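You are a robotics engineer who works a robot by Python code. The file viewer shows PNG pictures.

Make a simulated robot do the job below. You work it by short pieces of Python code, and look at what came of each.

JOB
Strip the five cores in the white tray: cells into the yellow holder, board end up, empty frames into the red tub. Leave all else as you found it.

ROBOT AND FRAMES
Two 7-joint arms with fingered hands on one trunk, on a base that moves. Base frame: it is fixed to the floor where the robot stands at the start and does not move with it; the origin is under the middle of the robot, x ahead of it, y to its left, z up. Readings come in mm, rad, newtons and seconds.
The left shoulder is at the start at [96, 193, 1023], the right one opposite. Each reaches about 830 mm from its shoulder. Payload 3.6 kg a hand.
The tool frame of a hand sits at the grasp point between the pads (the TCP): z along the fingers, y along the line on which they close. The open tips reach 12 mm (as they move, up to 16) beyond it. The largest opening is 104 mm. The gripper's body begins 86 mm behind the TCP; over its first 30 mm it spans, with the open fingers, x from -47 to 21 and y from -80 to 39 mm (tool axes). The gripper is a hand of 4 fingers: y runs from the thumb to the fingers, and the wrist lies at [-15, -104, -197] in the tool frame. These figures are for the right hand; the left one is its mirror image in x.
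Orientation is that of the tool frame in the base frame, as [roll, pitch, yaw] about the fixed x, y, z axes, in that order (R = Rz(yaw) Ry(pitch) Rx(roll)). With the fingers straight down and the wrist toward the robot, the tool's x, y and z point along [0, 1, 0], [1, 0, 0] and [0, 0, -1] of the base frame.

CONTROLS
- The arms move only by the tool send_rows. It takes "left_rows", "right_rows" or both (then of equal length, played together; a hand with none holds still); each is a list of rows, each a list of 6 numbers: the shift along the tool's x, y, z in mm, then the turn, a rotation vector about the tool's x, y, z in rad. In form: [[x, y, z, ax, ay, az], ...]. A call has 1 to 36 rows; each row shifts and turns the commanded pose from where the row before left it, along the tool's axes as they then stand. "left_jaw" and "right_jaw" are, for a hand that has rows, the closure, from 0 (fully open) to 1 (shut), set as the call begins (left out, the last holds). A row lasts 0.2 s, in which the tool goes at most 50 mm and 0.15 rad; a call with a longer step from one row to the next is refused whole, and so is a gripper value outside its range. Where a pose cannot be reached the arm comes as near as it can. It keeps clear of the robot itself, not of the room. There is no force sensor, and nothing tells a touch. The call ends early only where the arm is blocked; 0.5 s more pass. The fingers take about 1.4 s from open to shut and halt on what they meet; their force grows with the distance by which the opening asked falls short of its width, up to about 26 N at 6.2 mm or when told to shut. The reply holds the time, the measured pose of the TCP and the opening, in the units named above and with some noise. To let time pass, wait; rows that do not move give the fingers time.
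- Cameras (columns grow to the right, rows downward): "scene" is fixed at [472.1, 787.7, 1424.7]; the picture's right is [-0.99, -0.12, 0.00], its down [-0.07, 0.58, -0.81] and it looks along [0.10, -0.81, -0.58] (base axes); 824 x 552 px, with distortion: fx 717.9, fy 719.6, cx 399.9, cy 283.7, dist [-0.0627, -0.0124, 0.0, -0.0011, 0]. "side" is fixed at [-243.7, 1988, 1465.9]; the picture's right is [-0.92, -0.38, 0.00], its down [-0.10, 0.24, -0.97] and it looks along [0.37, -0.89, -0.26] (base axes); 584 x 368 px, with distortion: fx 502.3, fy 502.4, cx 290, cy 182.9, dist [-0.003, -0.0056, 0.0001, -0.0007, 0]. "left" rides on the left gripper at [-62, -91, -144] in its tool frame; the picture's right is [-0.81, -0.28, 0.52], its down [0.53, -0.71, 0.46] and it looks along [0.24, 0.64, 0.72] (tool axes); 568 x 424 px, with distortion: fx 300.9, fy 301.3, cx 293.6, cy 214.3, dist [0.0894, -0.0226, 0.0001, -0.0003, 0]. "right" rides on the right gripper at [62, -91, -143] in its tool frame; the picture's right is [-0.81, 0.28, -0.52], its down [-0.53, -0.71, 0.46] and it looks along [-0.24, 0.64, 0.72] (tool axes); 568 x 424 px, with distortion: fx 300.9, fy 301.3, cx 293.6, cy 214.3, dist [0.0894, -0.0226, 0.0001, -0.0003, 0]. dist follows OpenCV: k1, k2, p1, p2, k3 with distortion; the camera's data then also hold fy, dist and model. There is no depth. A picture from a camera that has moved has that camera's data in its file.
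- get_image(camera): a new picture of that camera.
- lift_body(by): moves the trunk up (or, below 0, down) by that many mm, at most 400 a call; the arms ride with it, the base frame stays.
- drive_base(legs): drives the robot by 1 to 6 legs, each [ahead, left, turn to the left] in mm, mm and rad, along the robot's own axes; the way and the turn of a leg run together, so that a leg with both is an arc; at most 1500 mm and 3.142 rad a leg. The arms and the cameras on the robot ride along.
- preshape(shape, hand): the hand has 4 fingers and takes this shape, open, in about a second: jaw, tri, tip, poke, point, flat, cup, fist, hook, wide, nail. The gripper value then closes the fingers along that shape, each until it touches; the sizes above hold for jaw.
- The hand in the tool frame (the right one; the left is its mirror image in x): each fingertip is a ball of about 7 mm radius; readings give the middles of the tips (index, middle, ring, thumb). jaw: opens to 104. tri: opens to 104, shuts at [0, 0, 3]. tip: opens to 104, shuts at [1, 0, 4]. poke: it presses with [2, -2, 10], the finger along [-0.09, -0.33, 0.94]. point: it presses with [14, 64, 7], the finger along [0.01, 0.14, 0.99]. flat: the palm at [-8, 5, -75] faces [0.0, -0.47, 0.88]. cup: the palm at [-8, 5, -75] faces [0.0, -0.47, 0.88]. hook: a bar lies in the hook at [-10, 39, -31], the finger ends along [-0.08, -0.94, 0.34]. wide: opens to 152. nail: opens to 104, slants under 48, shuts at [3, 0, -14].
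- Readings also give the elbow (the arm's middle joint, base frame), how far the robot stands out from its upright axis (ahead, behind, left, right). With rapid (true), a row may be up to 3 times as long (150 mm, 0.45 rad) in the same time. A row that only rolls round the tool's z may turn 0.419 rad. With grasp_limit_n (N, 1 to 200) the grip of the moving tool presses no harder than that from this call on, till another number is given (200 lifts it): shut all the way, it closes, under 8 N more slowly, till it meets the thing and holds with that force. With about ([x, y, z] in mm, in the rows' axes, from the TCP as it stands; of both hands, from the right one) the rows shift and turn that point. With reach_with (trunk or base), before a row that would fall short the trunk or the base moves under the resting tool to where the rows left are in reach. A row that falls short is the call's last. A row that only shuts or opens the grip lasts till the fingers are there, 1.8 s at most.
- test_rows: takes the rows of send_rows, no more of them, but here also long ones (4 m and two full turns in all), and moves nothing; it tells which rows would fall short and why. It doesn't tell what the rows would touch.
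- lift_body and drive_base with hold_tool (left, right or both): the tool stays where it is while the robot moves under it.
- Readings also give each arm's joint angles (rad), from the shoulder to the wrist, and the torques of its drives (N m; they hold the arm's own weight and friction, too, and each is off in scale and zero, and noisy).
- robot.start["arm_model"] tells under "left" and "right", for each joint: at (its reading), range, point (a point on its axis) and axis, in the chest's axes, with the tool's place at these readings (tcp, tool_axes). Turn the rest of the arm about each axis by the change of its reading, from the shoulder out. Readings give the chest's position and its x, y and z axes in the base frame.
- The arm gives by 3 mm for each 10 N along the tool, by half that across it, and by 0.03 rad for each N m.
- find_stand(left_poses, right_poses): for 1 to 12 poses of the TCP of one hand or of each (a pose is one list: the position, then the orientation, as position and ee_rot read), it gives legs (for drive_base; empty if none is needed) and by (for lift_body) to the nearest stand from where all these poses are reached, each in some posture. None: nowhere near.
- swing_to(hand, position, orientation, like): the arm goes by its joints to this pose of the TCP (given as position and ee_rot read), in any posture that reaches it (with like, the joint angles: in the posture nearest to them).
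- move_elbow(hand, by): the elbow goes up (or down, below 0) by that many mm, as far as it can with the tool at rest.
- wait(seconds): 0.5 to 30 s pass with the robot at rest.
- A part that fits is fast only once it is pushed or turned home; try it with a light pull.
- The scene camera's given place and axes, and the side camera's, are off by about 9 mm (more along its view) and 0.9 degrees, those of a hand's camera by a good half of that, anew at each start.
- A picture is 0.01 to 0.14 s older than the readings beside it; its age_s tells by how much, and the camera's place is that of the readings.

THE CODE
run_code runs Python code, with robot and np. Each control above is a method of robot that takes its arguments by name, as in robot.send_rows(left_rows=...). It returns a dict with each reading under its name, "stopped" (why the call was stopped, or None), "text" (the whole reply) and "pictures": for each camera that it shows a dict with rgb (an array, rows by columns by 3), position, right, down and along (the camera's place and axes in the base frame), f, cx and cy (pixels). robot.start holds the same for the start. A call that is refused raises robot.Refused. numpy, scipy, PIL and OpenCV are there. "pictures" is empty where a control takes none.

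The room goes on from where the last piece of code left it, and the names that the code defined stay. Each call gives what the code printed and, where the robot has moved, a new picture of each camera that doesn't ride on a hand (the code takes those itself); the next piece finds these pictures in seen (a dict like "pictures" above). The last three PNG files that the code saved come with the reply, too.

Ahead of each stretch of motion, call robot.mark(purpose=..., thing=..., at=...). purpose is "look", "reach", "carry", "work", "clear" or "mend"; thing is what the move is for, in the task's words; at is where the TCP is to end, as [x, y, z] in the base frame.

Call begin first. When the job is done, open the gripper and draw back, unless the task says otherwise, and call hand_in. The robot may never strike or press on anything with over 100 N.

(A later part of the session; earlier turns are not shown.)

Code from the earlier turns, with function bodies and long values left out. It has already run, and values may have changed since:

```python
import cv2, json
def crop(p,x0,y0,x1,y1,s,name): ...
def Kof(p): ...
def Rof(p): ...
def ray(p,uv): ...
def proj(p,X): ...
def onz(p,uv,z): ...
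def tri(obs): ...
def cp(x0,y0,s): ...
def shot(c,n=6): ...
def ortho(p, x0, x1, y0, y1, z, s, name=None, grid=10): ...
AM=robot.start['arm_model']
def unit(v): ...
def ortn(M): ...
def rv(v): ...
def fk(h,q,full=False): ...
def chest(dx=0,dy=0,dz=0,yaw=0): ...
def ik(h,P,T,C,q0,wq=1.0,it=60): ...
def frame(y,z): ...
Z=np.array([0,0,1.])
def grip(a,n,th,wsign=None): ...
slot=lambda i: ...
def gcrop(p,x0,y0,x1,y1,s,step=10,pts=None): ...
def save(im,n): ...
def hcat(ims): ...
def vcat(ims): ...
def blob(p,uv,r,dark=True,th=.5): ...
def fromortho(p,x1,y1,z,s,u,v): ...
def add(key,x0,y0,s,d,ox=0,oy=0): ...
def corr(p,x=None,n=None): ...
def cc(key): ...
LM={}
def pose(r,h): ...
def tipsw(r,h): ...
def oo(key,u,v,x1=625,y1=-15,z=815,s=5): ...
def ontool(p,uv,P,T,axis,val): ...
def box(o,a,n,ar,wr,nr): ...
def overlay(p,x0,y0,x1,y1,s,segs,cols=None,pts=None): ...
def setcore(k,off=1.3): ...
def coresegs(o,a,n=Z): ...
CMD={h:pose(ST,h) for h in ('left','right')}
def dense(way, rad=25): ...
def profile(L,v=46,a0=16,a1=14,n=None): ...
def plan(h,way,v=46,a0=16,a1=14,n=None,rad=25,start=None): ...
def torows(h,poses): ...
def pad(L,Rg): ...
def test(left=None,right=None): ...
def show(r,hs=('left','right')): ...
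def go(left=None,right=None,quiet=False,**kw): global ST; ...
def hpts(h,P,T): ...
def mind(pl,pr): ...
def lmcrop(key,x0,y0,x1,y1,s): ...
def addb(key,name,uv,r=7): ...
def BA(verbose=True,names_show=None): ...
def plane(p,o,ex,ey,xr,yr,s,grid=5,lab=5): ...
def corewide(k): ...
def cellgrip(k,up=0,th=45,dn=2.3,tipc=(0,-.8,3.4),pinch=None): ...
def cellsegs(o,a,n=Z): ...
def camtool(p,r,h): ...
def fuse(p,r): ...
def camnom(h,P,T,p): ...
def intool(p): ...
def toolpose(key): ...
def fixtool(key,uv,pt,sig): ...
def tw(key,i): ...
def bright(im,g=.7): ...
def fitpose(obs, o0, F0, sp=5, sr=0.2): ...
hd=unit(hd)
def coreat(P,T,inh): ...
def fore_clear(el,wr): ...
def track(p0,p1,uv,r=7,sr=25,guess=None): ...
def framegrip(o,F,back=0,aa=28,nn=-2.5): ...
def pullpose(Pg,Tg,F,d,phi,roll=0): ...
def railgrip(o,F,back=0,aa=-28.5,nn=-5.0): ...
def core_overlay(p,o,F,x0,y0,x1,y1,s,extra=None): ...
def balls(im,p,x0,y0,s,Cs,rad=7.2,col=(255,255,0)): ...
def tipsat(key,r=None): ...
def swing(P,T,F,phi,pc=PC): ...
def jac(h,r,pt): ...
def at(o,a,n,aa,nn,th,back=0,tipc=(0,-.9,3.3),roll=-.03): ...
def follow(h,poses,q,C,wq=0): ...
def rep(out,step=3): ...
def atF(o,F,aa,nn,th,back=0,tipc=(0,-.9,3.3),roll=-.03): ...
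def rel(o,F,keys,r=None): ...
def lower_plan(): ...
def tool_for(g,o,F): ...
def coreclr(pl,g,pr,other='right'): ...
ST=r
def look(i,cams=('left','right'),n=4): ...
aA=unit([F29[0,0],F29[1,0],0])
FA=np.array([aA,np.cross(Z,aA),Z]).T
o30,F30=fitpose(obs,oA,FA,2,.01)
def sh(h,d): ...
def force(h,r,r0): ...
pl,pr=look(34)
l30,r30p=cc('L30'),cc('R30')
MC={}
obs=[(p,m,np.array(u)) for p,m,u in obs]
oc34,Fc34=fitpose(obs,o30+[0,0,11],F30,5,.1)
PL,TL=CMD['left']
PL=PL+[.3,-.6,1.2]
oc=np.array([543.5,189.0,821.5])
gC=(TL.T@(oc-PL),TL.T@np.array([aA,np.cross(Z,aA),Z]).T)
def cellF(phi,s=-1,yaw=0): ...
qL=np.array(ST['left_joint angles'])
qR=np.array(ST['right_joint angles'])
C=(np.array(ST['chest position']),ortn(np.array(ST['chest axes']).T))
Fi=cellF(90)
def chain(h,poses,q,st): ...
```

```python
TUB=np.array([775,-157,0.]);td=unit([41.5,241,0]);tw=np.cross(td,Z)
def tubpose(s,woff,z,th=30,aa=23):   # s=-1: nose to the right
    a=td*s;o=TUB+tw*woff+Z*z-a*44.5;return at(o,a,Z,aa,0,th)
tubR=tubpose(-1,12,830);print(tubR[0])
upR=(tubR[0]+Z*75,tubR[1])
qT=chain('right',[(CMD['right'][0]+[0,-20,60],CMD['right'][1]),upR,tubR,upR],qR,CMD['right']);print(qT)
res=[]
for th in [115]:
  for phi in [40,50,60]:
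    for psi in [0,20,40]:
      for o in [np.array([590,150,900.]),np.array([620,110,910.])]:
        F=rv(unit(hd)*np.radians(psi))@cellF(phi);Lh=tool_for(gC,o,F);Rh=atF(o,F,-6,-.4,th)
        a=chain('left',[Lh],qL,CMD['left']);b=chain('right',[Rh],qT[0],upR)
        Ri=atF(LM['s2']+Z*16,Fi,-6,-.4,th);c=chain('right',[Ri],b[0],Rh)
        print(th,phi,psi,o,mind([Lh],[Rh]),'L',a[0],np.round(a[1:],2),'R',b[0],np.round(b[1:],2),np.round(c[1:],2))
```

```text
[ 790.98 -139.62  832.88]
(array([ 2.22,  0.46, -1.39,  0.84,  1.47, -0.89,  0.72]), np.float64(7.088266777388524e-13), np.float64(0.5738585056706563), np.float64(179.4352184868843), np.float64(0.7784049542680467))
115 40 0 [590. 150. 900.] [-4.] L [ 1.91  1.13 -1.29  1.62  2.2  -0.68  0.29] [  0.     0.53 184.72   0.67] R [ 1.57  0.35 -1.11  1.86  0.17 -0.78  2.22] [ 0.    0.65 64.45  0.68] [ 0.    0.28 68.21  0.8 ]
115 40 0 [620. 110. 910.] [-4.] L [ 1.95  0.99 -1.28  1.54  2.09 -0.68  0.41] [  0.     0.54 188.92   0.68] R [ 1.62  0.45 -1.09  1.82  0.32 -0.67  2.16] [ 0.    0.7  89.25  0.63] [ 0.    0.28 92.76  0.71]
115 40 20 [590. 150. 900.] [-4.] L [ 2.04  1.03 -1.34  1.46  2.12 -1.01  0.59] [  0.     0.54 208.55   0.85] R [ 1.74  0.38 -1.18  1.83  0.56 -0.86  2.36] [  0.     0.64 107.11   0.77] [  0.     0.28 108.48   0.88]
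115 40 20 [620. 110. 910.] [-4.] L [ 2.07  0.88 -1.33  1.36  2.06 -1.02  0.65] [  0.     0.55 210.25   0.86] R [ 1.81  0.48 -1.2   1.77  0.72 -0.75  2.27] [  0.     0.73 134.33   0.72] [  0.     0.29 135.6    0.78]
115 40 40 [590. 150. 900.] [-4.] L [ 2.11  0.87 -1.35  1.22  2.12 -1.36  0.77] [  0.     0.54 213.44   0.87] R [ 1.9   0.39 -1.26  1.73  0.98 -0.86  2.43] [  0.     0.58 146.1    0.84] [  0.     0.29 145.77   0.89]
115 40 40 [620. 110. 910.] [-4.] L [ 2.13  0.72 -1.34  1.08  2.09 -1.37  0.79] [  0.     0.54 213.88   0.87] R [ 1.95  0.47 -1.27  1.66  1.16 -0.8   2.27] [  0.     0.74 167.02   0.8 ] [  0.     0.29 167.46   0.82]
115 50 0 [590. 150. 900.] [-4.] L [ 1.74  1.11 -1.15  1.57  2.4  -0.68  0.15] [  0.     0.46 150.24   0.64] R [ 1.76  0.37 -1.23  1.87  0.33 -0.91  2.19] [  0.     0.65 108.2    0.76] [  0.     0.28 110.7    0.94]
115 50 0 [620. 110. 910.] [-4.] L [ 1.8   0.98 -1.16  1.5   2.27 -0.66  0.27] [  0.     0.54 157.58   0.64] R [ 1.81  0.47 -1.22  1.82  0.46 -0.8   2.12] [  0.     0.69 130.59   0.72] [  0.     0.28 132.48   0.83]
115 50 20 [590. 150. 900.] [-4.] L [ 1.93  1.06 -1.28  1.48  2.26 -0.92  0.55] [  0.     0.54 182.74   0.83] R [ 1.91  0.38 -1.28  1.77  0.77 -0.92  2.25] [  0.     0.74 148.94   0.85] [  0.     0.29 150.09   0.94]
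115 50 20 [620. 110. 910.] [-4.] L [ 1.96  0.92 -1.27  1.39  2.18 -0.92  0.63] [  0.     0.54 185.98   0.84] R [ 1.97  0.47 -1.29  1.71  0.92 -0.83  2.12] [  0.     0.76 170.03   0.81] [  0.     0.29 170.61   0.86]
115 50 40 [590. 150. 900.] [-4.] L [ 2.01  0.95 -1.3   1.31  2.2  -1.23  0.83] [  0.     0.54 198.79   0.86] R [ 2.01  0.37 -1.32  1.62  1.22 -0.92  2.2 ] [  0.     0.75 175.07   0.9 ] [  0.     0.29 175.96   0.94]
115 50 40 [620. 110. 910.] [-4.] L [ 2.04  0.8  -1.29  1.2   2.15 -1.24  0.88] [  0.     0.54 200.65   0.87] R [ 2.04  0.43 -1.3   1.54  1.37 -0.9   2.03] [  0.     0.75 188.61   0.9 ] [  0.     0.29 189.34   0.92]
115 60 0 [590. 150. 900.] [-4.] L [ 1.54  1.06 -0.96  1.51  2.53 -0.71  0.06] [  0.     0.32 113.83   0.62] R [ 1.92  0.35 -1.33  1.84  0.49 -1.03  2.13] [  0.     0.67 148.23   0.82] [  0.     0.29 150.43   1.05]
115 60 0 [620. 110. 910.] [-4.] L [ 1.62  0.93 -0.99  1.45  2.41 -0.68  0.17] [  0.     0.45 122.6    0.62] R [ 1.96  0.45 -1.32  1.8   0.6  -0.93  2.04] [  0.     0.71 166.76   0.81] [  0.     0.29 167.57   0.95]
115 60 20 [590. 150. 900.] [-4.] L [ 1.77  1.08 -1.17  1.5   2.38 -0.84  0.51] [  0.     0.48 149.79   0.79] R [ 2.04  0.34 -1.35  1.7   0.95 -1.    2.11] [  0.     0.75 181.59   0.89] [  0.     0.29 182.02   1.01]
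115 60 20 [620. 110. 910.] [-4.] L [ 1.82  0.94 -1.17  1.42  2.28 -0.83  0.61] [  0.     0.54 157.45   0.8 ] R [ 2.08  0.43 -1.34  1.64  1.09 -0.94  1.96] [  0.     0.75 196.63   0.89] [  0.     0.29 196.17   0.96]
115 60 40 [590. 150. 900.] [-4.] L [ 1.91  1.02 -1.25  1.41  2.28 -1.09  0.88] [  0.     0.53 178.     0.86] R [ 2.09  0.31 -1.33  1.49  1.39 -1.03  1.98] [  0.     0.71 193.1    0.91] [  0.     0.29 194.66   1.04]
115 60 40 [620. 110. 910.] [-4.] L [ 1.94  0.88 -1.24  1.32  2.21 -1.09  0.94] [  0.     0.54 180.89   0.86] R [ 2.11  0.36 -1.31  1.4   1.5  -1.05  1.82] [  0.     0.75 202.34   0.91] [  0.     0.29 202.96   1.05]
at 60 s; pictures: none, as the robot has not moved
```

```python
PRa=np.array([543.1,161.6,812.0]);TR=CMD['right'][1]
oF=np.array([543.6,187.8,808.8]);gF=(TR.T@(oF-PRa),TR.T@FA);print(gF[0])
oH=np.array([600,145,895.]);FH=rv(unit(hd)*np.radians(10))@cellF(55)
Lh=tool_for(gC,oH,FH)
tubR=tubpose(-1,14,828)
R0_=CMD['right'];L0_=CMD['left']
un=(PRa+[.5,-1.5,-.5],TR)
wayR=[(PRa+[0,-22,25],TR),(np.array([600,40,905.]),tubR[1]),(tubR[0]+[-25,15,80],tubR[1]),(tubR[0]+[0,0,45],tubR[1]),tubR]
pr1=[un,un]+plan('right',wayR,start=un,a0=12,a1=10,rad=30)
pl1=[(L0_[0]+[0,1,3],L0_[1]),(L0_[0]+[0,3,8],L0_[1])];pl1+=plan('left',[(L0_[0]+[5,8,40],L0_[1]),Lh],start=pl1[-1],n=len(pr1)-2)
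print(len(pl1),len(pr1),mind(pl1,pr1));print(coreclr(pl1,gF,pr1,'left'))
for P,T in pr1:
    o_=P+T@gF[0];F_=T@gF[1];print(P.round(),(o_-42*F_[:,0]).round(),(o_+131*F_[:,0]).round())
test(pl1,pr1)
```

```text
[20.86 -4.2  15.62]
16 16 [ 10.  14.  22.  42.  72. 108. 141. 174. 207. 242. 277. 310. 326. 317. 306. 301.]
[ -3.   2.   2.  11.  18.  48.  81. 114. 150. 186. 224. 261. 283. 287. 285. 284.]
[544. 160. 812.] [551. 228. 808.] [523.  57. 808.]
[544. 160. 812.] [551. 228. 808.] [523.  57. 808.]
[543. 153. 821.] [551. 220. 817.] [523.  50. 817.]
[546. 137. 838.] [553. 204. 835.] [525.  34. 835.]
[560. 110. 857.] [567. 178. 854.] [539.   7. 854.]
[579.  77. 880.] [587. 144. 877.] [558. -26. 877.]
[599.  43. 902.] [607. 110. 899.] [578. -60. 899.]
[630.  10. 906.] [638.  78. 903.] [609. -93. 903.]
[663. -21. 907.] [670.  46. 904.] [ 641. -124.  904.]
[695. -53. 908.] [703.  14. 905.] [ 673. -156.  905.]
[727. -85. 909.] [735. -17. 906.] [ 706. -188.  906.]
[ 760. -117.  910.] [767. -49. 907.] [ 738. -219.  907.]
[ 784. -135.  888.] [792. -67. 884.] [ 763. -238.  884.]
[ 793. -140.  860.] [801. -72. 857.] [ 771. -243.  857.]
[ 793. -140.  841.] [801. -72. 838.] [ 771. -243.  838.]
[ 793. -140.  831.] [801. -72. 828.] [ 771. -243.  828.]
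16 rows: every row is in reach
left fingertips at the last pose, as now bent (base frame): [[612.0, 160.0, 874.0], [611.0, 224.0, 889.0], [609.0, 236.0, 877.0], [587.0, 165.0, 879.0]]
right fingertips at the last pose, as now bent (base frame): [[803.0, -138.0, 827.0], [783.0, -175.0, 876.0], [777.0, -193.0, 874.0], [776.0, -131.0, 827.0]]
at 60 s; pictures: scene, side
```

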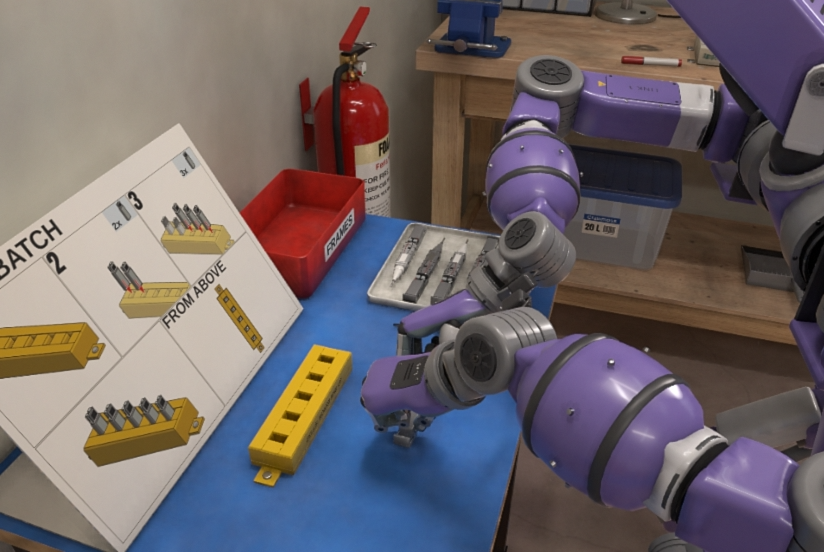

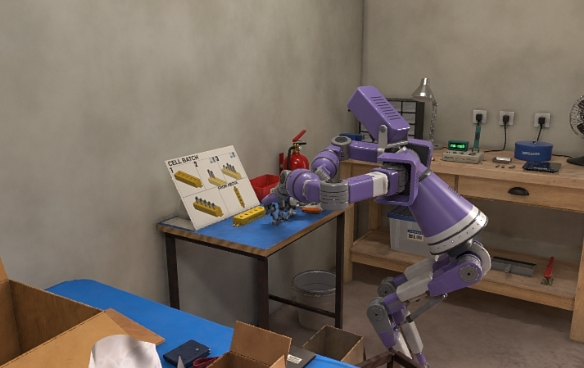

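```python
robot.mark(purpose='carry',thing='empty frame of the first core, into the red tub',at=[float(x) for x in tubR[0].round(1)])
r=go(pl1[:2],pr1[:2],grasp_limit_n=12)
pl,pr=look(35)
save(hcat([gcrop(pl,260,220,410,320,6),gcrop(pr,170,190,330,310,6)]),'a.png')
rel(o30,F30,['L35','R35'])
```

```text
left P [550.  219.6 835.9] err [-0.23 -0.28  0.99] rot err [ 3. -3. -0.] w 9.6 tips [[-0.6, 10.6, 4.2], [8.3, -1.5, -59.1], [23.9, -3.9, -66.0], [-0.9, -16.1, 3.2]] 
   q [2.236, 1.244, -1.611, 2.005, 1.321, -0.871, 0.784] tq [10.03, 0.08, 6.76, 0.4, -0.13, 0.63, 0.13] elbow [224.3, 479.4, 1023.7]
right P [542.3 162.1 812.1] err [-1.3  2.   0.6] rot err [2. 2. 0.] w 9.5 tips [[2.8, 10.9, 4.9], [-8.8, -1.8, -59.4], [-26.3, -4.8, -65.4], [1.6, -17.2, 2.8]] 
   q [2.318, 0.141, -1.84, 1.808, 0.747, -1.152, 2.307] tq [12.79, -0.34, 5.5, -0.63, -0.13, -0.28, -0.11] elbow [407.7, -209.6, 1047.0]
t 60.7 stopped None chest [80.4, 0.2, 1034.4]
left [[-32.0, 11.7, 23.6], [-56.2, -2.4, 82.4], [-73.0, -4.9, 85.1], [-31.9, -15.0, 23.8]]
  T in core [[-0.97, -0.0, 0.25], [0.01, 1.0, 0.03], [-0.25, 0.03, -0.97]] P [551.8 220.2 835.6] cmd [550.2 219.9 834.9]
right [[20.9, 11.6, 0.7], [63.2, -3.2, 49.9], [81.3, -6.5, 46.1], [22.5, -16.6, 1.2]]
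  T in core [[-0.86, 0.02, -0.51], [0.0, 1.0, 0.03], [0.51, 0.03, -0.86]] P [542.  161.7 812.2] cmd [543.6 160.1 811.5]
at 61 s; pictures: scene, side, a.png
```

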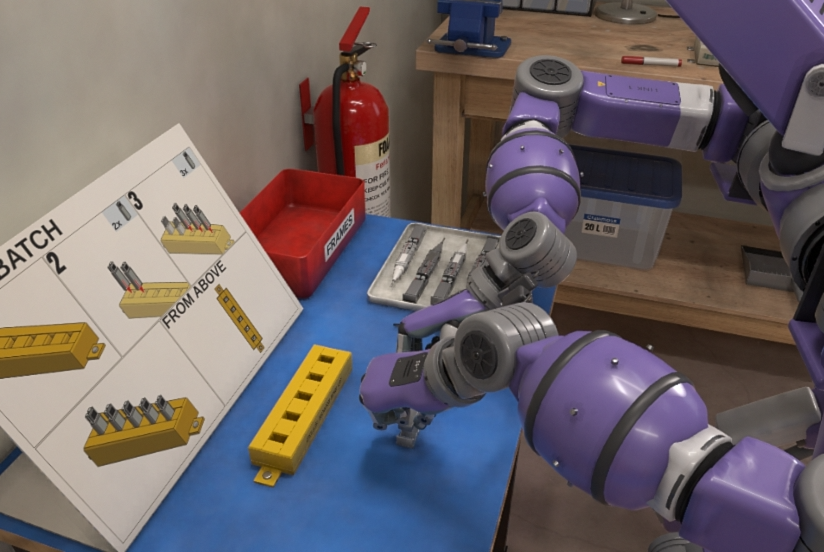

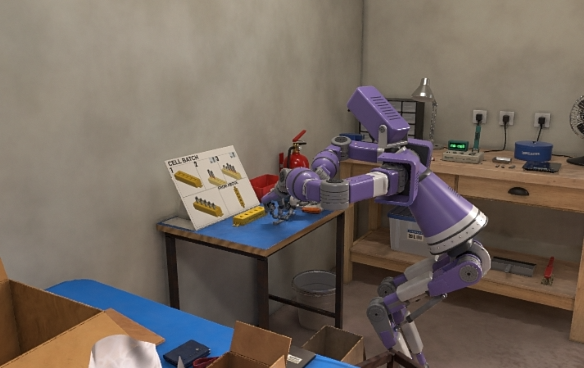

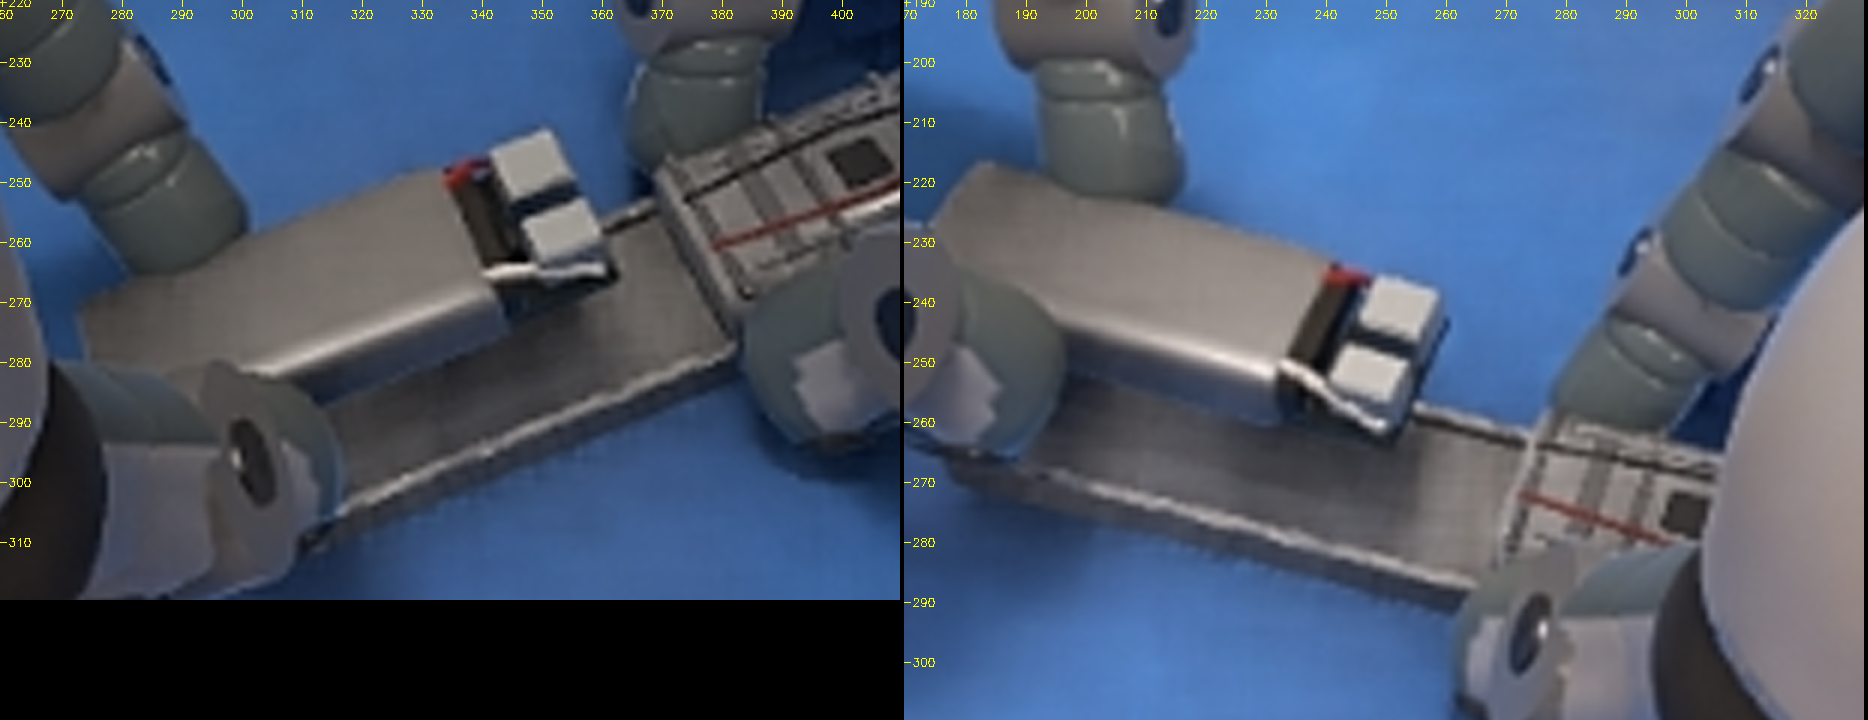

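```python
prA=plan('right',[(PRa+[0,-22,25],TR),(np.array([580,75,885.]),tubR[1])],a0=12,a1=20,rad=25)
plA=plan('left',[(L0_[0]+[8,8,42],L0_[1])],n=len(prA),a0=30,a1=8)
plA=[(L0_[0]+d,L0_[1]) for d in np.array([[2,5,18],[4,7,29],[6,8,37],[7,8,41],[8,8,42],[8,8,42]])[:len(prA)]]
print(len(prA),mind(plA,prA),coreclr(plA,gF,prA,'left'))
r=go(plA,prA)
pl,pr=look(36)
P,T=toolpose('R36');o_,F_=P+T@gF[0],T@gF[1]
save(hcat([gcrop(pl,260,220,410,320,6),core_overlay(pr,o_,F_,170,190,330,310,6)]),'a.png')
```

```text
5 [ 22.  36.  59.  86. 101.] [ 3.  4. 20. 48. 59.]
left P [559.9 223.5 870.1] err [ 1.67 -1.38  1.19] rot err [ 3. -3. -0.] w 9.6 tips [[-1.1, 10.7, 4.9], [8.9, -2.4, -58.3], [24.8, -4.0, -64.6], [0.0, -16.4, 1.9]] 
   q [2.285, 1.227, -1.562, 1.963, 1.407, -0.946, 0.731] tq [10.6, -0.46, 6.76, 0.12, -0.14, 0.59, 0.21] elbow [229.5, 477.5, 1034.0]
right P [580.   73.8 884.2] err [ 0.  -1.2 -0.8] rot err [ 0. -1. -2.] w 10.2 tips [[0.7, 11.4, 5.1], [-8.7, -2.3, -58.4], [-24.9, -3.8, -65.0], [2.4, -17.9, 4.0]] 
   q [2.459, 0.415, -1.787, 1.89, 0.935, -1.07, 2.084] tq [15.41, -0.41, 8.11, -1.03, -0.67, 0.15, 0.07] elbow [386.2, -294.5, 1090.4]
t 62.8 stopped None chest [80.5, -0.9, 1034.5]
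at 63 s; pictures: scene, side, a.png
```

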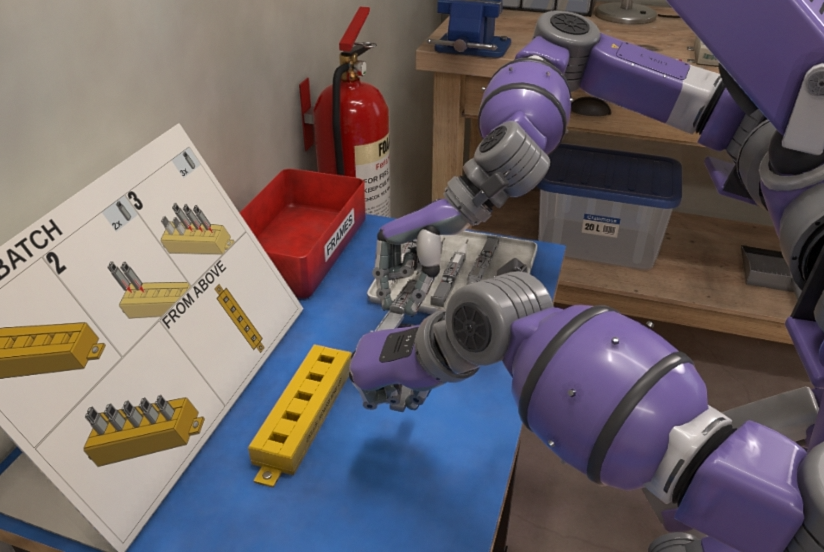

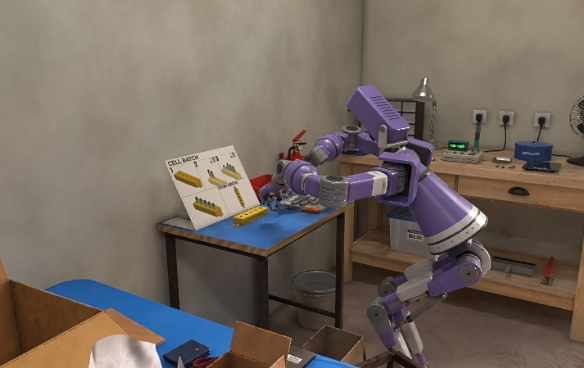

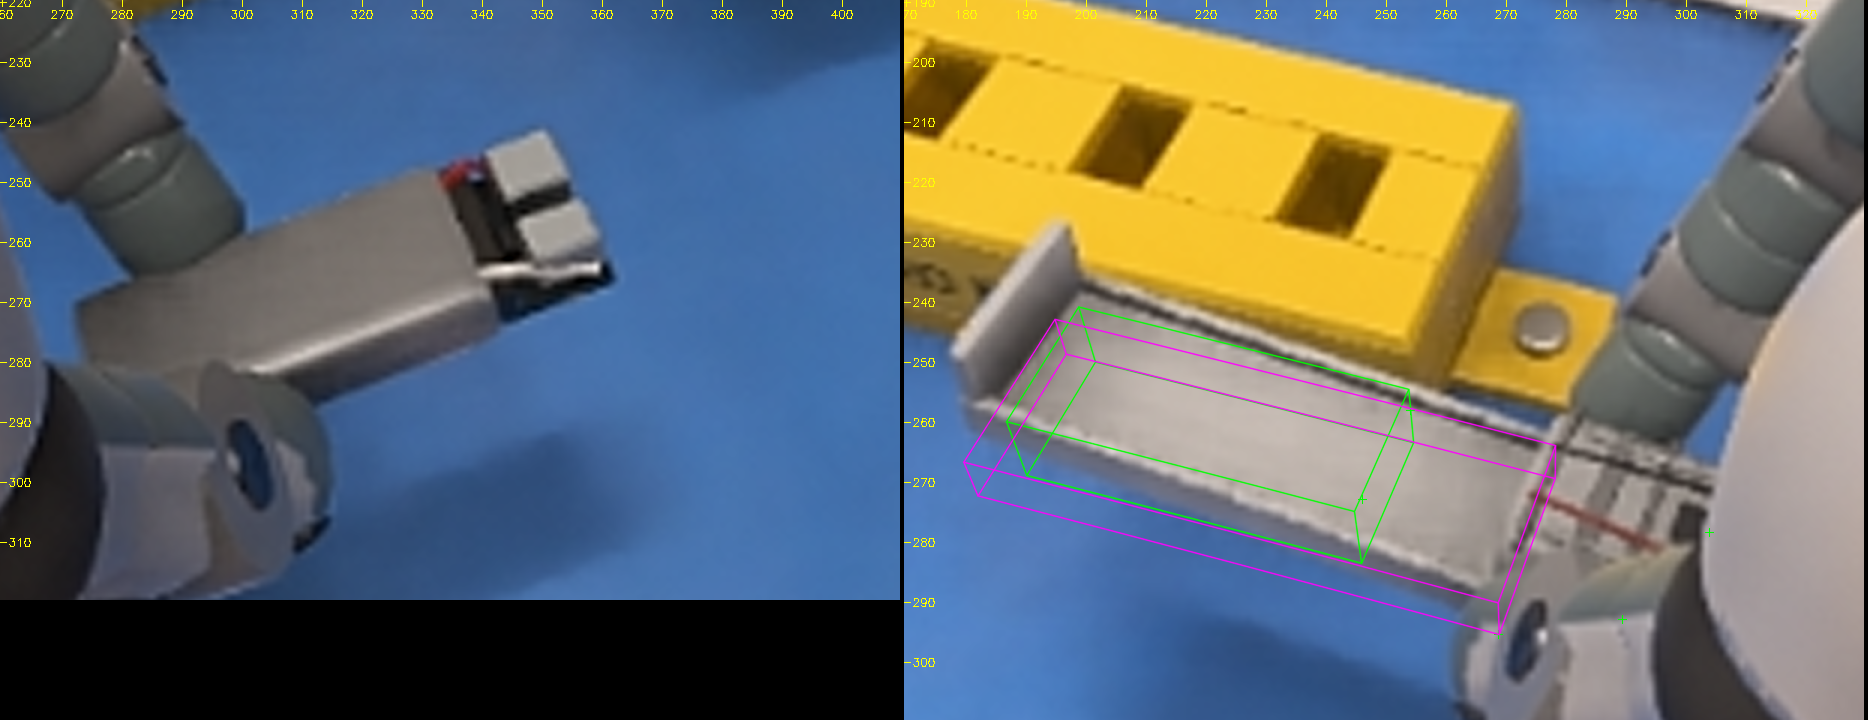

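```python
wayR=[(np.array([640,5,915.]),tubR[1]),(tubR[0]+[-22,14,86],tubR[1]),(tubR[0]+[0,0,50],tubR[1]),(tubR[0]+[0,0,2],tubR[1])]
prB=plan('right',wayR,a0=18,a1=10,rad=30);plB=plan('left',[Lh],n=len(prB))
print(len(prB),len(plB),mind(plB,prB))
r=go(plB,prB)
pl,pr=look(37)
save(hcat([gcrop(pl,260,220,410,320,5),cv2.resize(pr['rgb'],None,fx=1.6,fy=1.6)]),'a.png')
```

```text
11 11 [118. 152. 186. 220. 254. 288. 321. 331. 319. 307. 301.]
left P [603.4 166.5 877.8] err [0.49 0.18 2.14] rot err [ 3. -5. -2.] w 9.6 tips [[-1.1, 10.7, 4.9], [8.9, -2.4, -58.3], [24.8, -4.0, -64.6], [0.0, -16.4, 1.9]] 
   q [1.864, 1.073, -1.318, 1.487, 2.487, -0.735, 0.25] tq [12.85, 2.55, 6.74, 1.33, 0.58, 0.46, 0.15] elbow [261.4, 451.9, 969.1]
right P [ 793.  -138.6  831.6] err [ 0.05  1.36 -1.28] rot err [ 2. -0. -0.] w 8.8 tips [[0.7, 11.4, 5.1], [-8.7, -2.3, -58.4], [-24.9, -3.8, -65.0], [0.9, -18.4, 2.5]] 
   q [2.199, 0.461, -1.681, 0.833, 1.66, -0.648, 0.717] tq [20.08, 0.13, 6.0, -0.02, 0.03, 0.86, 0.11] elbow [388.4, -302.1, 1015.1]
t 65.5 stopped None chest [80.5, -0.9, 1034.8]
at 65 s; pictures: scene, side, a.png
```

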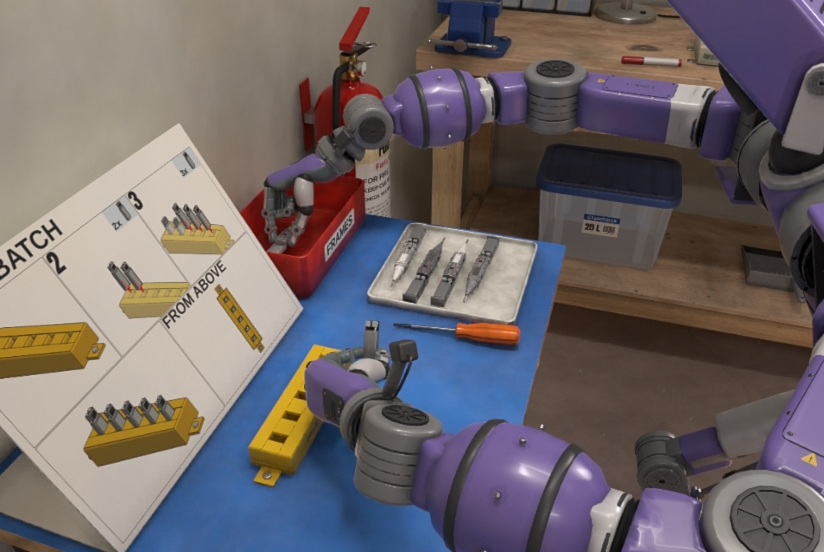

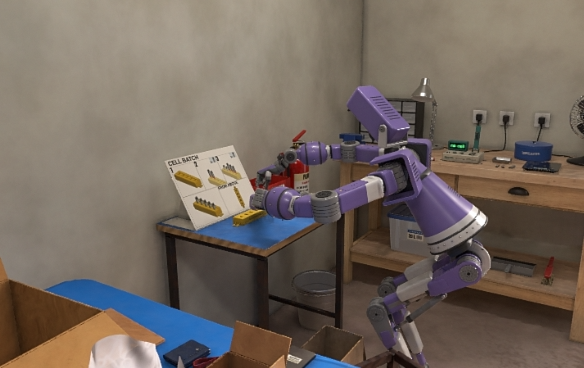

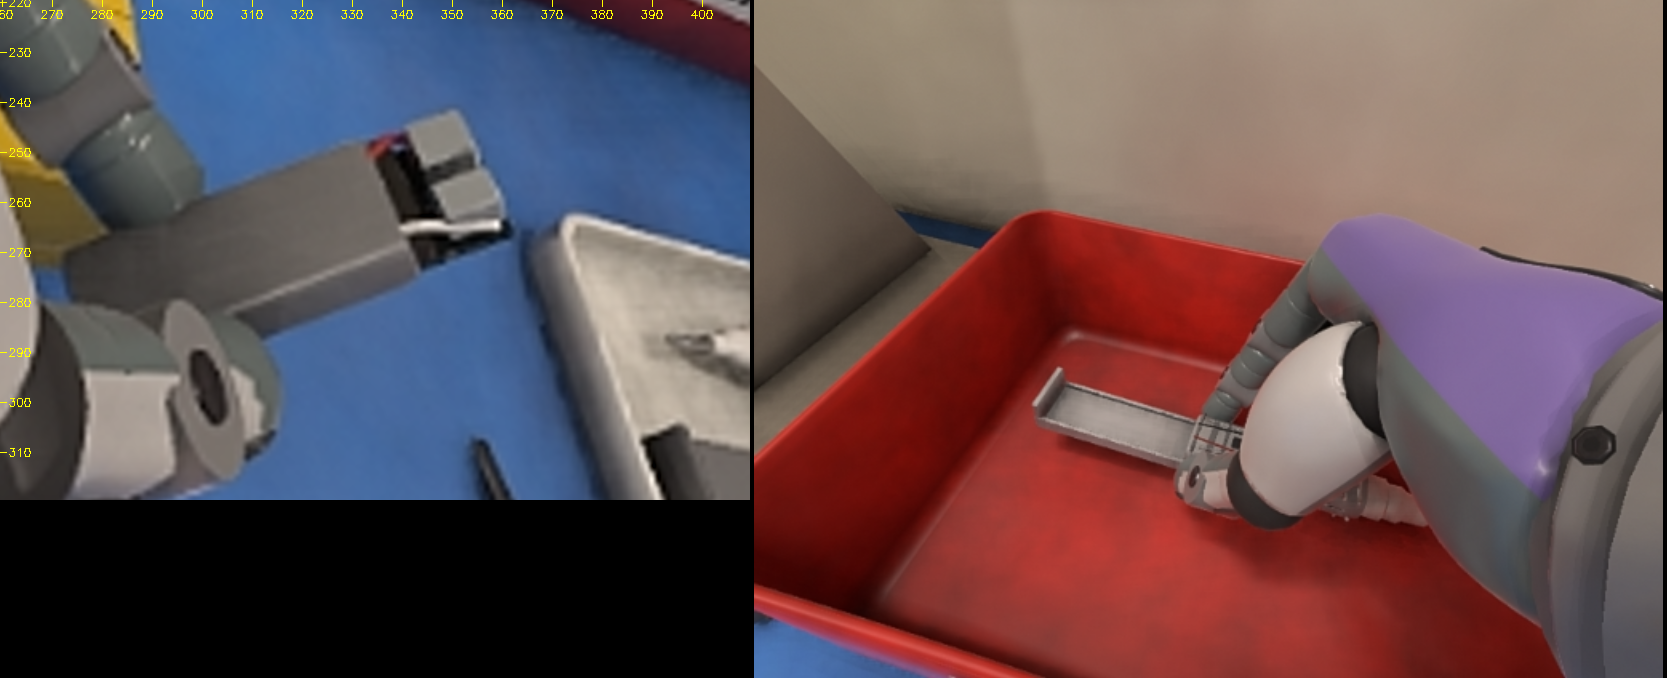

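```python
def back(p,d): return (p[0]-p[1][:,2]*d,p[1])
P,T=toolpose('L37');oh,Fh=P+T@gC[0],T@gC[1];print(oh,oH)
Rh=atF(oh,Fh,-6,-.4,115)
R0_=CMD['right']
way=[(R0_[0]+[0,-8,55],R0_[1]),(R0_[0]+[-25,0,88],R0_[1]),back(Rh,85),back(Rh,28)]
pr1=[R0_]*2+plan('right',way,a0=18,a1=12,rad=30)
print(len(pr1),mind(None,pr1))
for P,T in pr1: print(P.round(),[int(p[2]-r) for p,r in zip(*hpts('right',P,T))])
o_=follow('right',pr1,np.array(ST['right_joint angles']),C,1);print(max(x[1] for x in o_),min(x[2] for x in o_),min(fore_clear(x[3][3],x[3][5]) for x in o_))
```

```text
[600.52 146.28 895.22] [600. 145. 895.]
14 [301. 301. 309. 326. 315. 278. 236. 196. 157. 120.  88.  57.  35.  23.]
[ 793. -140.  833.] [817, 832, 843, 859, 892, 928, 963]
[ 793. -140.  833.] [817, 832, 843, 859, 892, 928, 963]
[ 793. -142.  850.] [834, 849, 860, 876, 909, 945, 980]
[ 791. -146.  883.] [868, 883, 893, 910, 943, 978, 1013]
[ 768. -137.  918.] [902, 916, 927, 943, 977, 1012, 1048]
[ 739. -105.  923.] [907, 919, 932, 944, 977, 1011, 1053]
[712. -72. 925.] [909, 917, 932, 942, 974, 1005, 1055]
[684. -38. 927.] [912, 915, 932, 938, 969, 998, 1055]
[656.  -5. 929.] [914, 913, 932, 934, 964, 990, 1055]
[629.  29. 931.] [916, 911, 932, 930, 959, 982, 1053]
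[601.  63. 933.] [917, 909, 932, 925, 953, 972, 1050]
[595.  93. 922.] [907, 897, 920, 913, 940, 958, 1038]
[597. 113. 911.] [896, 885, 909, 902, 928, 947, 1027]
[598. 122. 906.] [890, 880, 903, 896, 923, 941, 1021]
5.676678933642948e-13 0.6113145800775217 180.95934367068799
at 65 s; pictures: none, as the robot has not moved
```

```python
def mk(p,t,P): robot.mark(purpose=p,thing=t,at=[float(x) for x in np.round(P,1)])
mk('reach','first cell, taken over by its board end',Rh[0])
r=go(None,pr1,right_jaw=.68)
pl,pr,ps=look(38,('left','right','scene'))
def cell_overlay(p,o,F,x0,y0,x1,y1,s,extra=None):
    a,n=F[:,0],F[:,2]
    return overlay(p,x0,y0,x1,y1,s,[box(o,a,n,(-37.3,0),(-7.65,7.65),(-5.3,4.5))],pts=np.array([o+F@m for m in MC.values()]+([] if extra is None else list(extra))))
P,T=toolpose('L38');oh,Fh=P+T@gC[0],T@gC[1]
save(hcat([cell_overlay(pl,oh,Fh,260,190,420,320,6),cell_overlay(pr,oh,Fh,230,210,350,350,6)]),'a.png')
save(hcat([cell_overlay(ps,oh,Fh,340,300,410,380,9),gcrop(ps,220,160,380,300,5)]),'b.png')
```

```text
right P [598.1 122.7 905.6] err [0.11 0.38 0.08] rot err [ 3. -0.  3.] w 32.9 tips [[-0.1, 23.6, 4.4], [-8.6, -4.6, -46.9], [-24.8, -7.4, -56.3], [0.3, -24.3, 3.5]] 
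   q [2.192, 0.475, -1.599, 1.84, 0.693, -0.782, 2.409] tq [15.23, -0.34, 8.91, 0.69, -0.64, 0.36, 0.09] elbow [387.5, -308.0, 1016.5]
t 69.8 stopped None chest [80.2, 0.5, 1034.4]
at 70 s; pictures: scene, side, a.png, b.png
```

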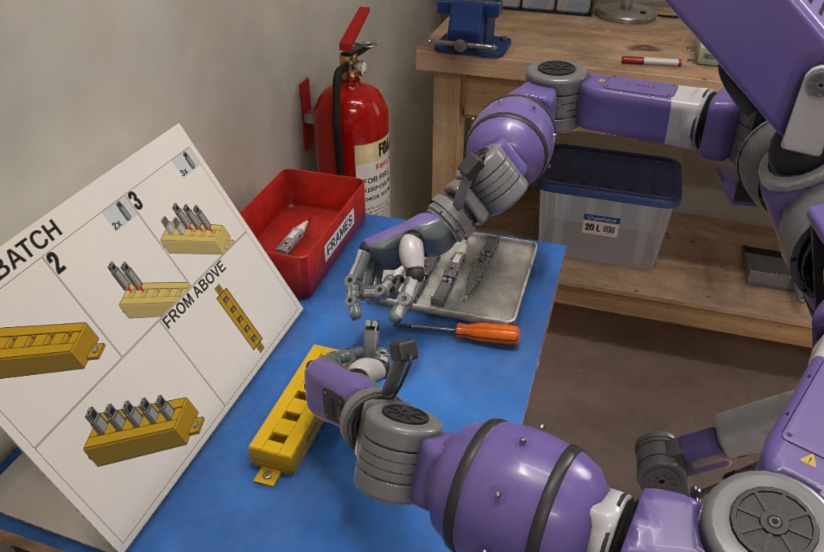

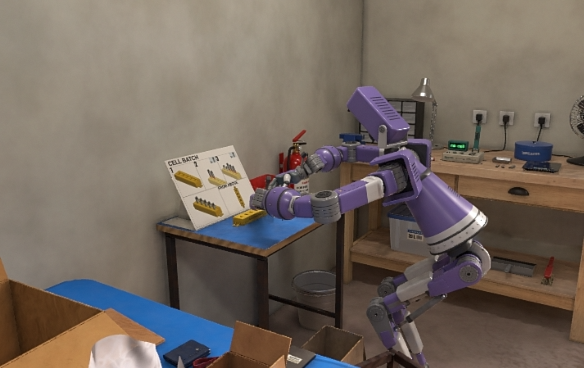

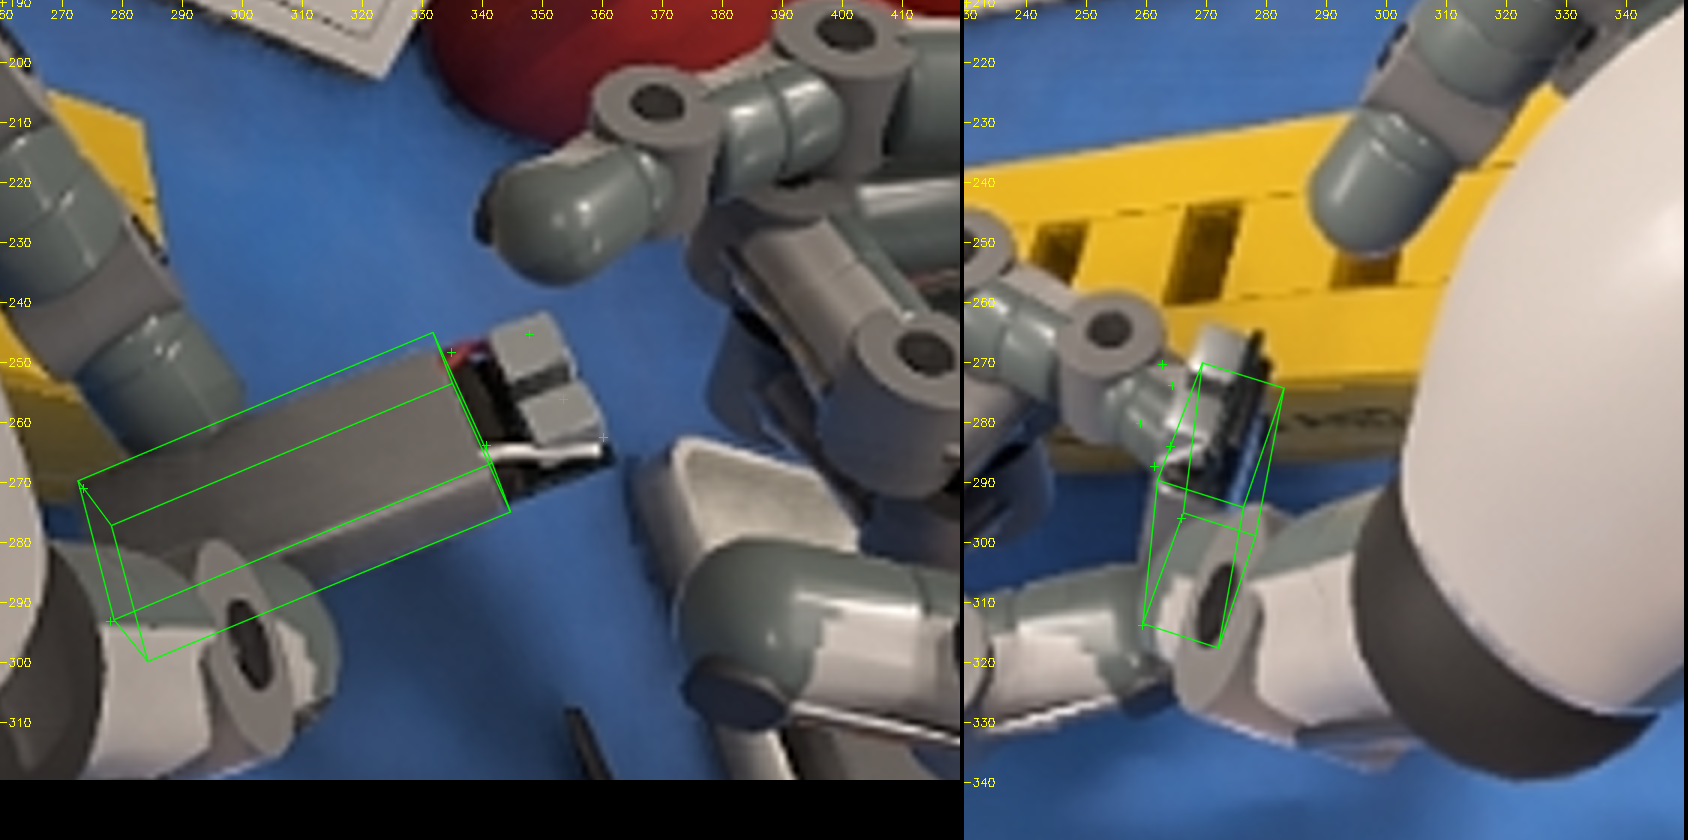

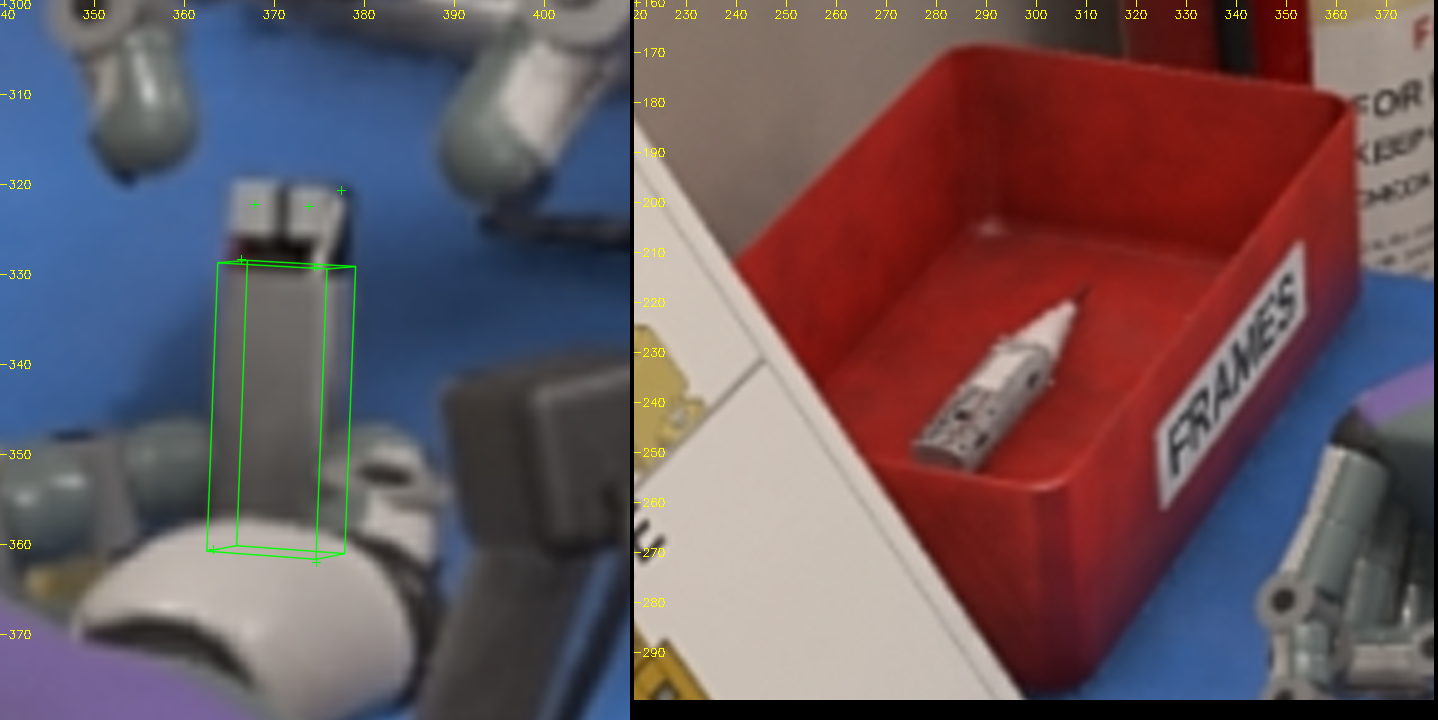

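```python
save(hcat([gcrop(pr,250,255,295,310,16,5),gcrop(pl,325,235,370,280,16,5)]),'a.png')
save(gcrop(ps,358,312,388,342,24,5),'b.png')
rel(oh,Fh,['L38','R38'])
```

```text
left [[-25.8, 13.4, 2.5], [-51.7, -1.6, 60.5], [-68.7, -3.4, 62.4], [-27.4, -13.8, 4.3]]
  T in core [[-0.97, -0.01, 0.26], [-0.0, 1.0, 0.03], [-0.26, 0.03, -0.97]] P [604.2 165.8 875.9] cmd [602.9 166.3 875.7]
right [[17.9, 22.8, -9.8], [60.0, -6.8, -38.9], [61.6, -9.9, -57.5], [17.7, -25.1, -9.2]]
  T in core [[0.42, 0.03, -0.91], [0.0, 1.0, 0.03], [0.91, -0.01, 0.42]] P [598.4 123.1 906.2] cmd [598.  122.3 905.5]
at 70 s; pictures: a.png, b.png
```

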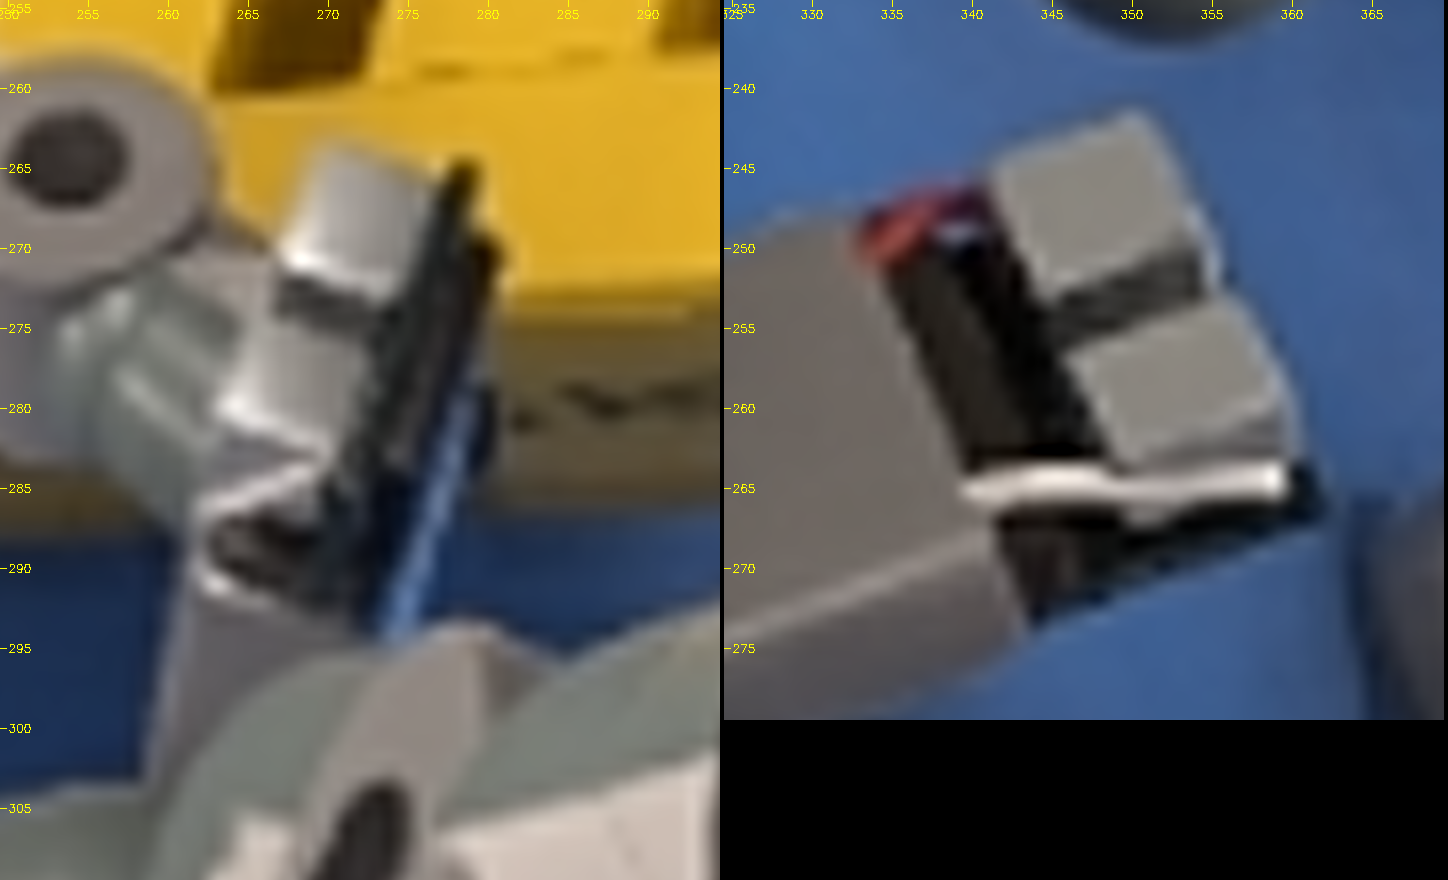

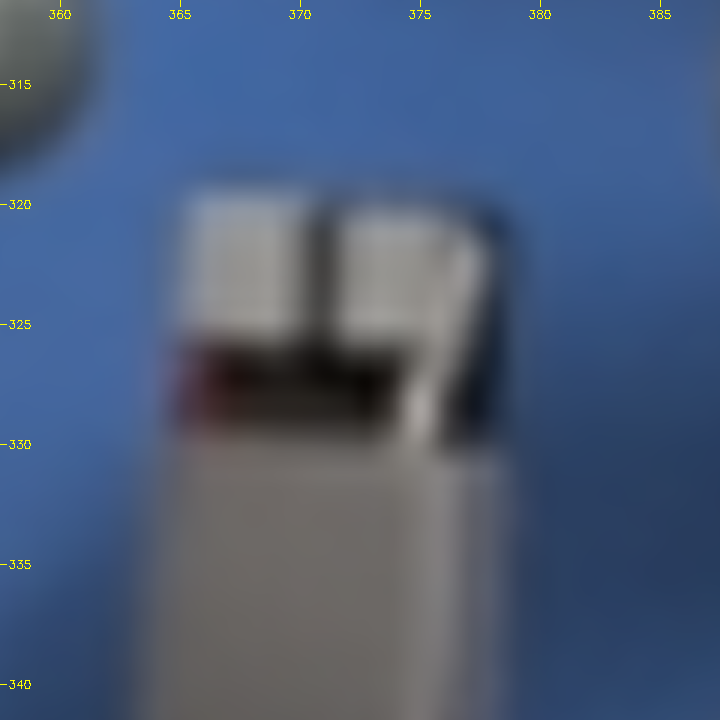

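```python
for k,ob in [('cf',[(pl,(347.7,247.2)),(pr,(267.7,269)),(ps,(367.6,322.9))]),('cn',[(pl,(352.8,258.2)),(pr,(264,279.5)),(ps,(374,323.2))]),
 ('white',[(pl,(340,265)),(pr,(262.3,286.5)),(ps,(375,329.6))]),('wend',[(pl,(359.3,264.5)),(pr,(269,283.5)),(ps,(376.8,321.5))]),
 ('shtop',[(pl,(340.8,267.7)),(pr,(262.3,290.8)),(ps,(375.7,330.6))]),('shbot',[(pl,(343.8,274)),(pr,(272.8,294)),(ps,(378.5,330.6))])]:
    X,e=tri(ob);print(k,(X-oh)@Fh,e)
```

```text
cf [7.51 2.96 4.43] [0.67 0.67 0.54]
cn [ 7.41 -4.9   4.3 ] [0.42 0.55 0.39]
white [-0.17 -6.18  4.6 ] [0.29 0.73 0.47]
wend [ 9.34 -7.27  0.24] [0.79 0.32 0.59]
shtop [-1.03 -7.68  4.09] [0.48 0.18 0.48]
shbot [-0.94 -7.96 -3.2 ] [0.67 0.12 0.71]
at 70 s; pictures: none, as the robot has not moved
```

```python
MC={'cf':np.array([8.5,3.6,4.4]),'cn':np.array([8.4,-4.3,4.3]),'white':np.array([.8,-5.6,4.6]),'wend':np.array([10.3,-6.7,.2]),'shtop':np.array([0,-7.1,4.1]),'shbot':np.array([0,-7.4,-3.2]),'red':np.array([1.4,5.3,4.4])}
def cell_overlay(p,o,F,x0,y0,x1,y1,s,extra=None):
    a,n=F[:,0],F[:,2]
    return overlay(p,x0,y0,x1,y1,s,[box(o,a,n,(-37,0),(-7.4,7.4),(-3.8,4.6))],pts=np.array([o+F@m for m in MC.values()]+([] if extra is None else list(extra))))
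oh2=oh+Fh@[-1,-.6,0]
R0_=CMD['right'];tg=(R0_[0]+R0_[1][:,2]*28+Fh@[.7,1.8,-1.9],R0_[1])
r=go(None,plan('right',[tg],a0=14,a1=7))
pl,pr=look(39)
save(hcat([cell_overlay(pl,oh2,Fh,260,200,400,320,6),cell_overlay(pr,oh2,Fh,230,210,350,350,6)]),'a.png')
rel(oh2,Fh,['L39','R39'])
```

```text
right P [602.3 145.  890.5] err [ 0.23  0.74 -0.33] rot err [ 3. -0.  3.] w 32.9 tips [[-0.1, 23.6, 4.4], [-8.6, -4.6, -46.9], [-24.8, -7.4, -56.3], [0.3, -24.3, 3.5]] 
   q [2.171, 0.403, -1.616, 1.782, 0.644, -0.78, 2.447] tq [15.54, -0.56, 8.87, 0.79, -0.65, 0.29, 0.07] elbow [398.1, -288.5, 1009.0]
t 70.8 stopped None chest [80.8, -0.7, 1032.4]
left [[-24.9, 14.0, 2.3], [-50.9, -1.0, 60.4], [-67.8, -2.8, 62.3], [-26.6, -13.2, 4.2]]
  T in core [[-0.97, -0.01, 0.26], [-0.0, 1.0, 0.03], [-0.26, 0.03, -0.97]] P [604.1 165.8 875.8] cmd [602.9 166.3 875.7]
right [[-7.0, 24.4, 0.7], [35.1, -5.3, -28.5], [36.6, -8.3, -47.1], [-7.2, -23.5, 1.3]]
  T in core [[0.43, 0.03, -0.9], [0.0, 1.0, 0.03], [0.9, -0.01, 0.43]] P [600.9 146.5 891.1] cmd [602.1 144.3 890.8]
at 71 s; pictures: scene, side, a.png
```

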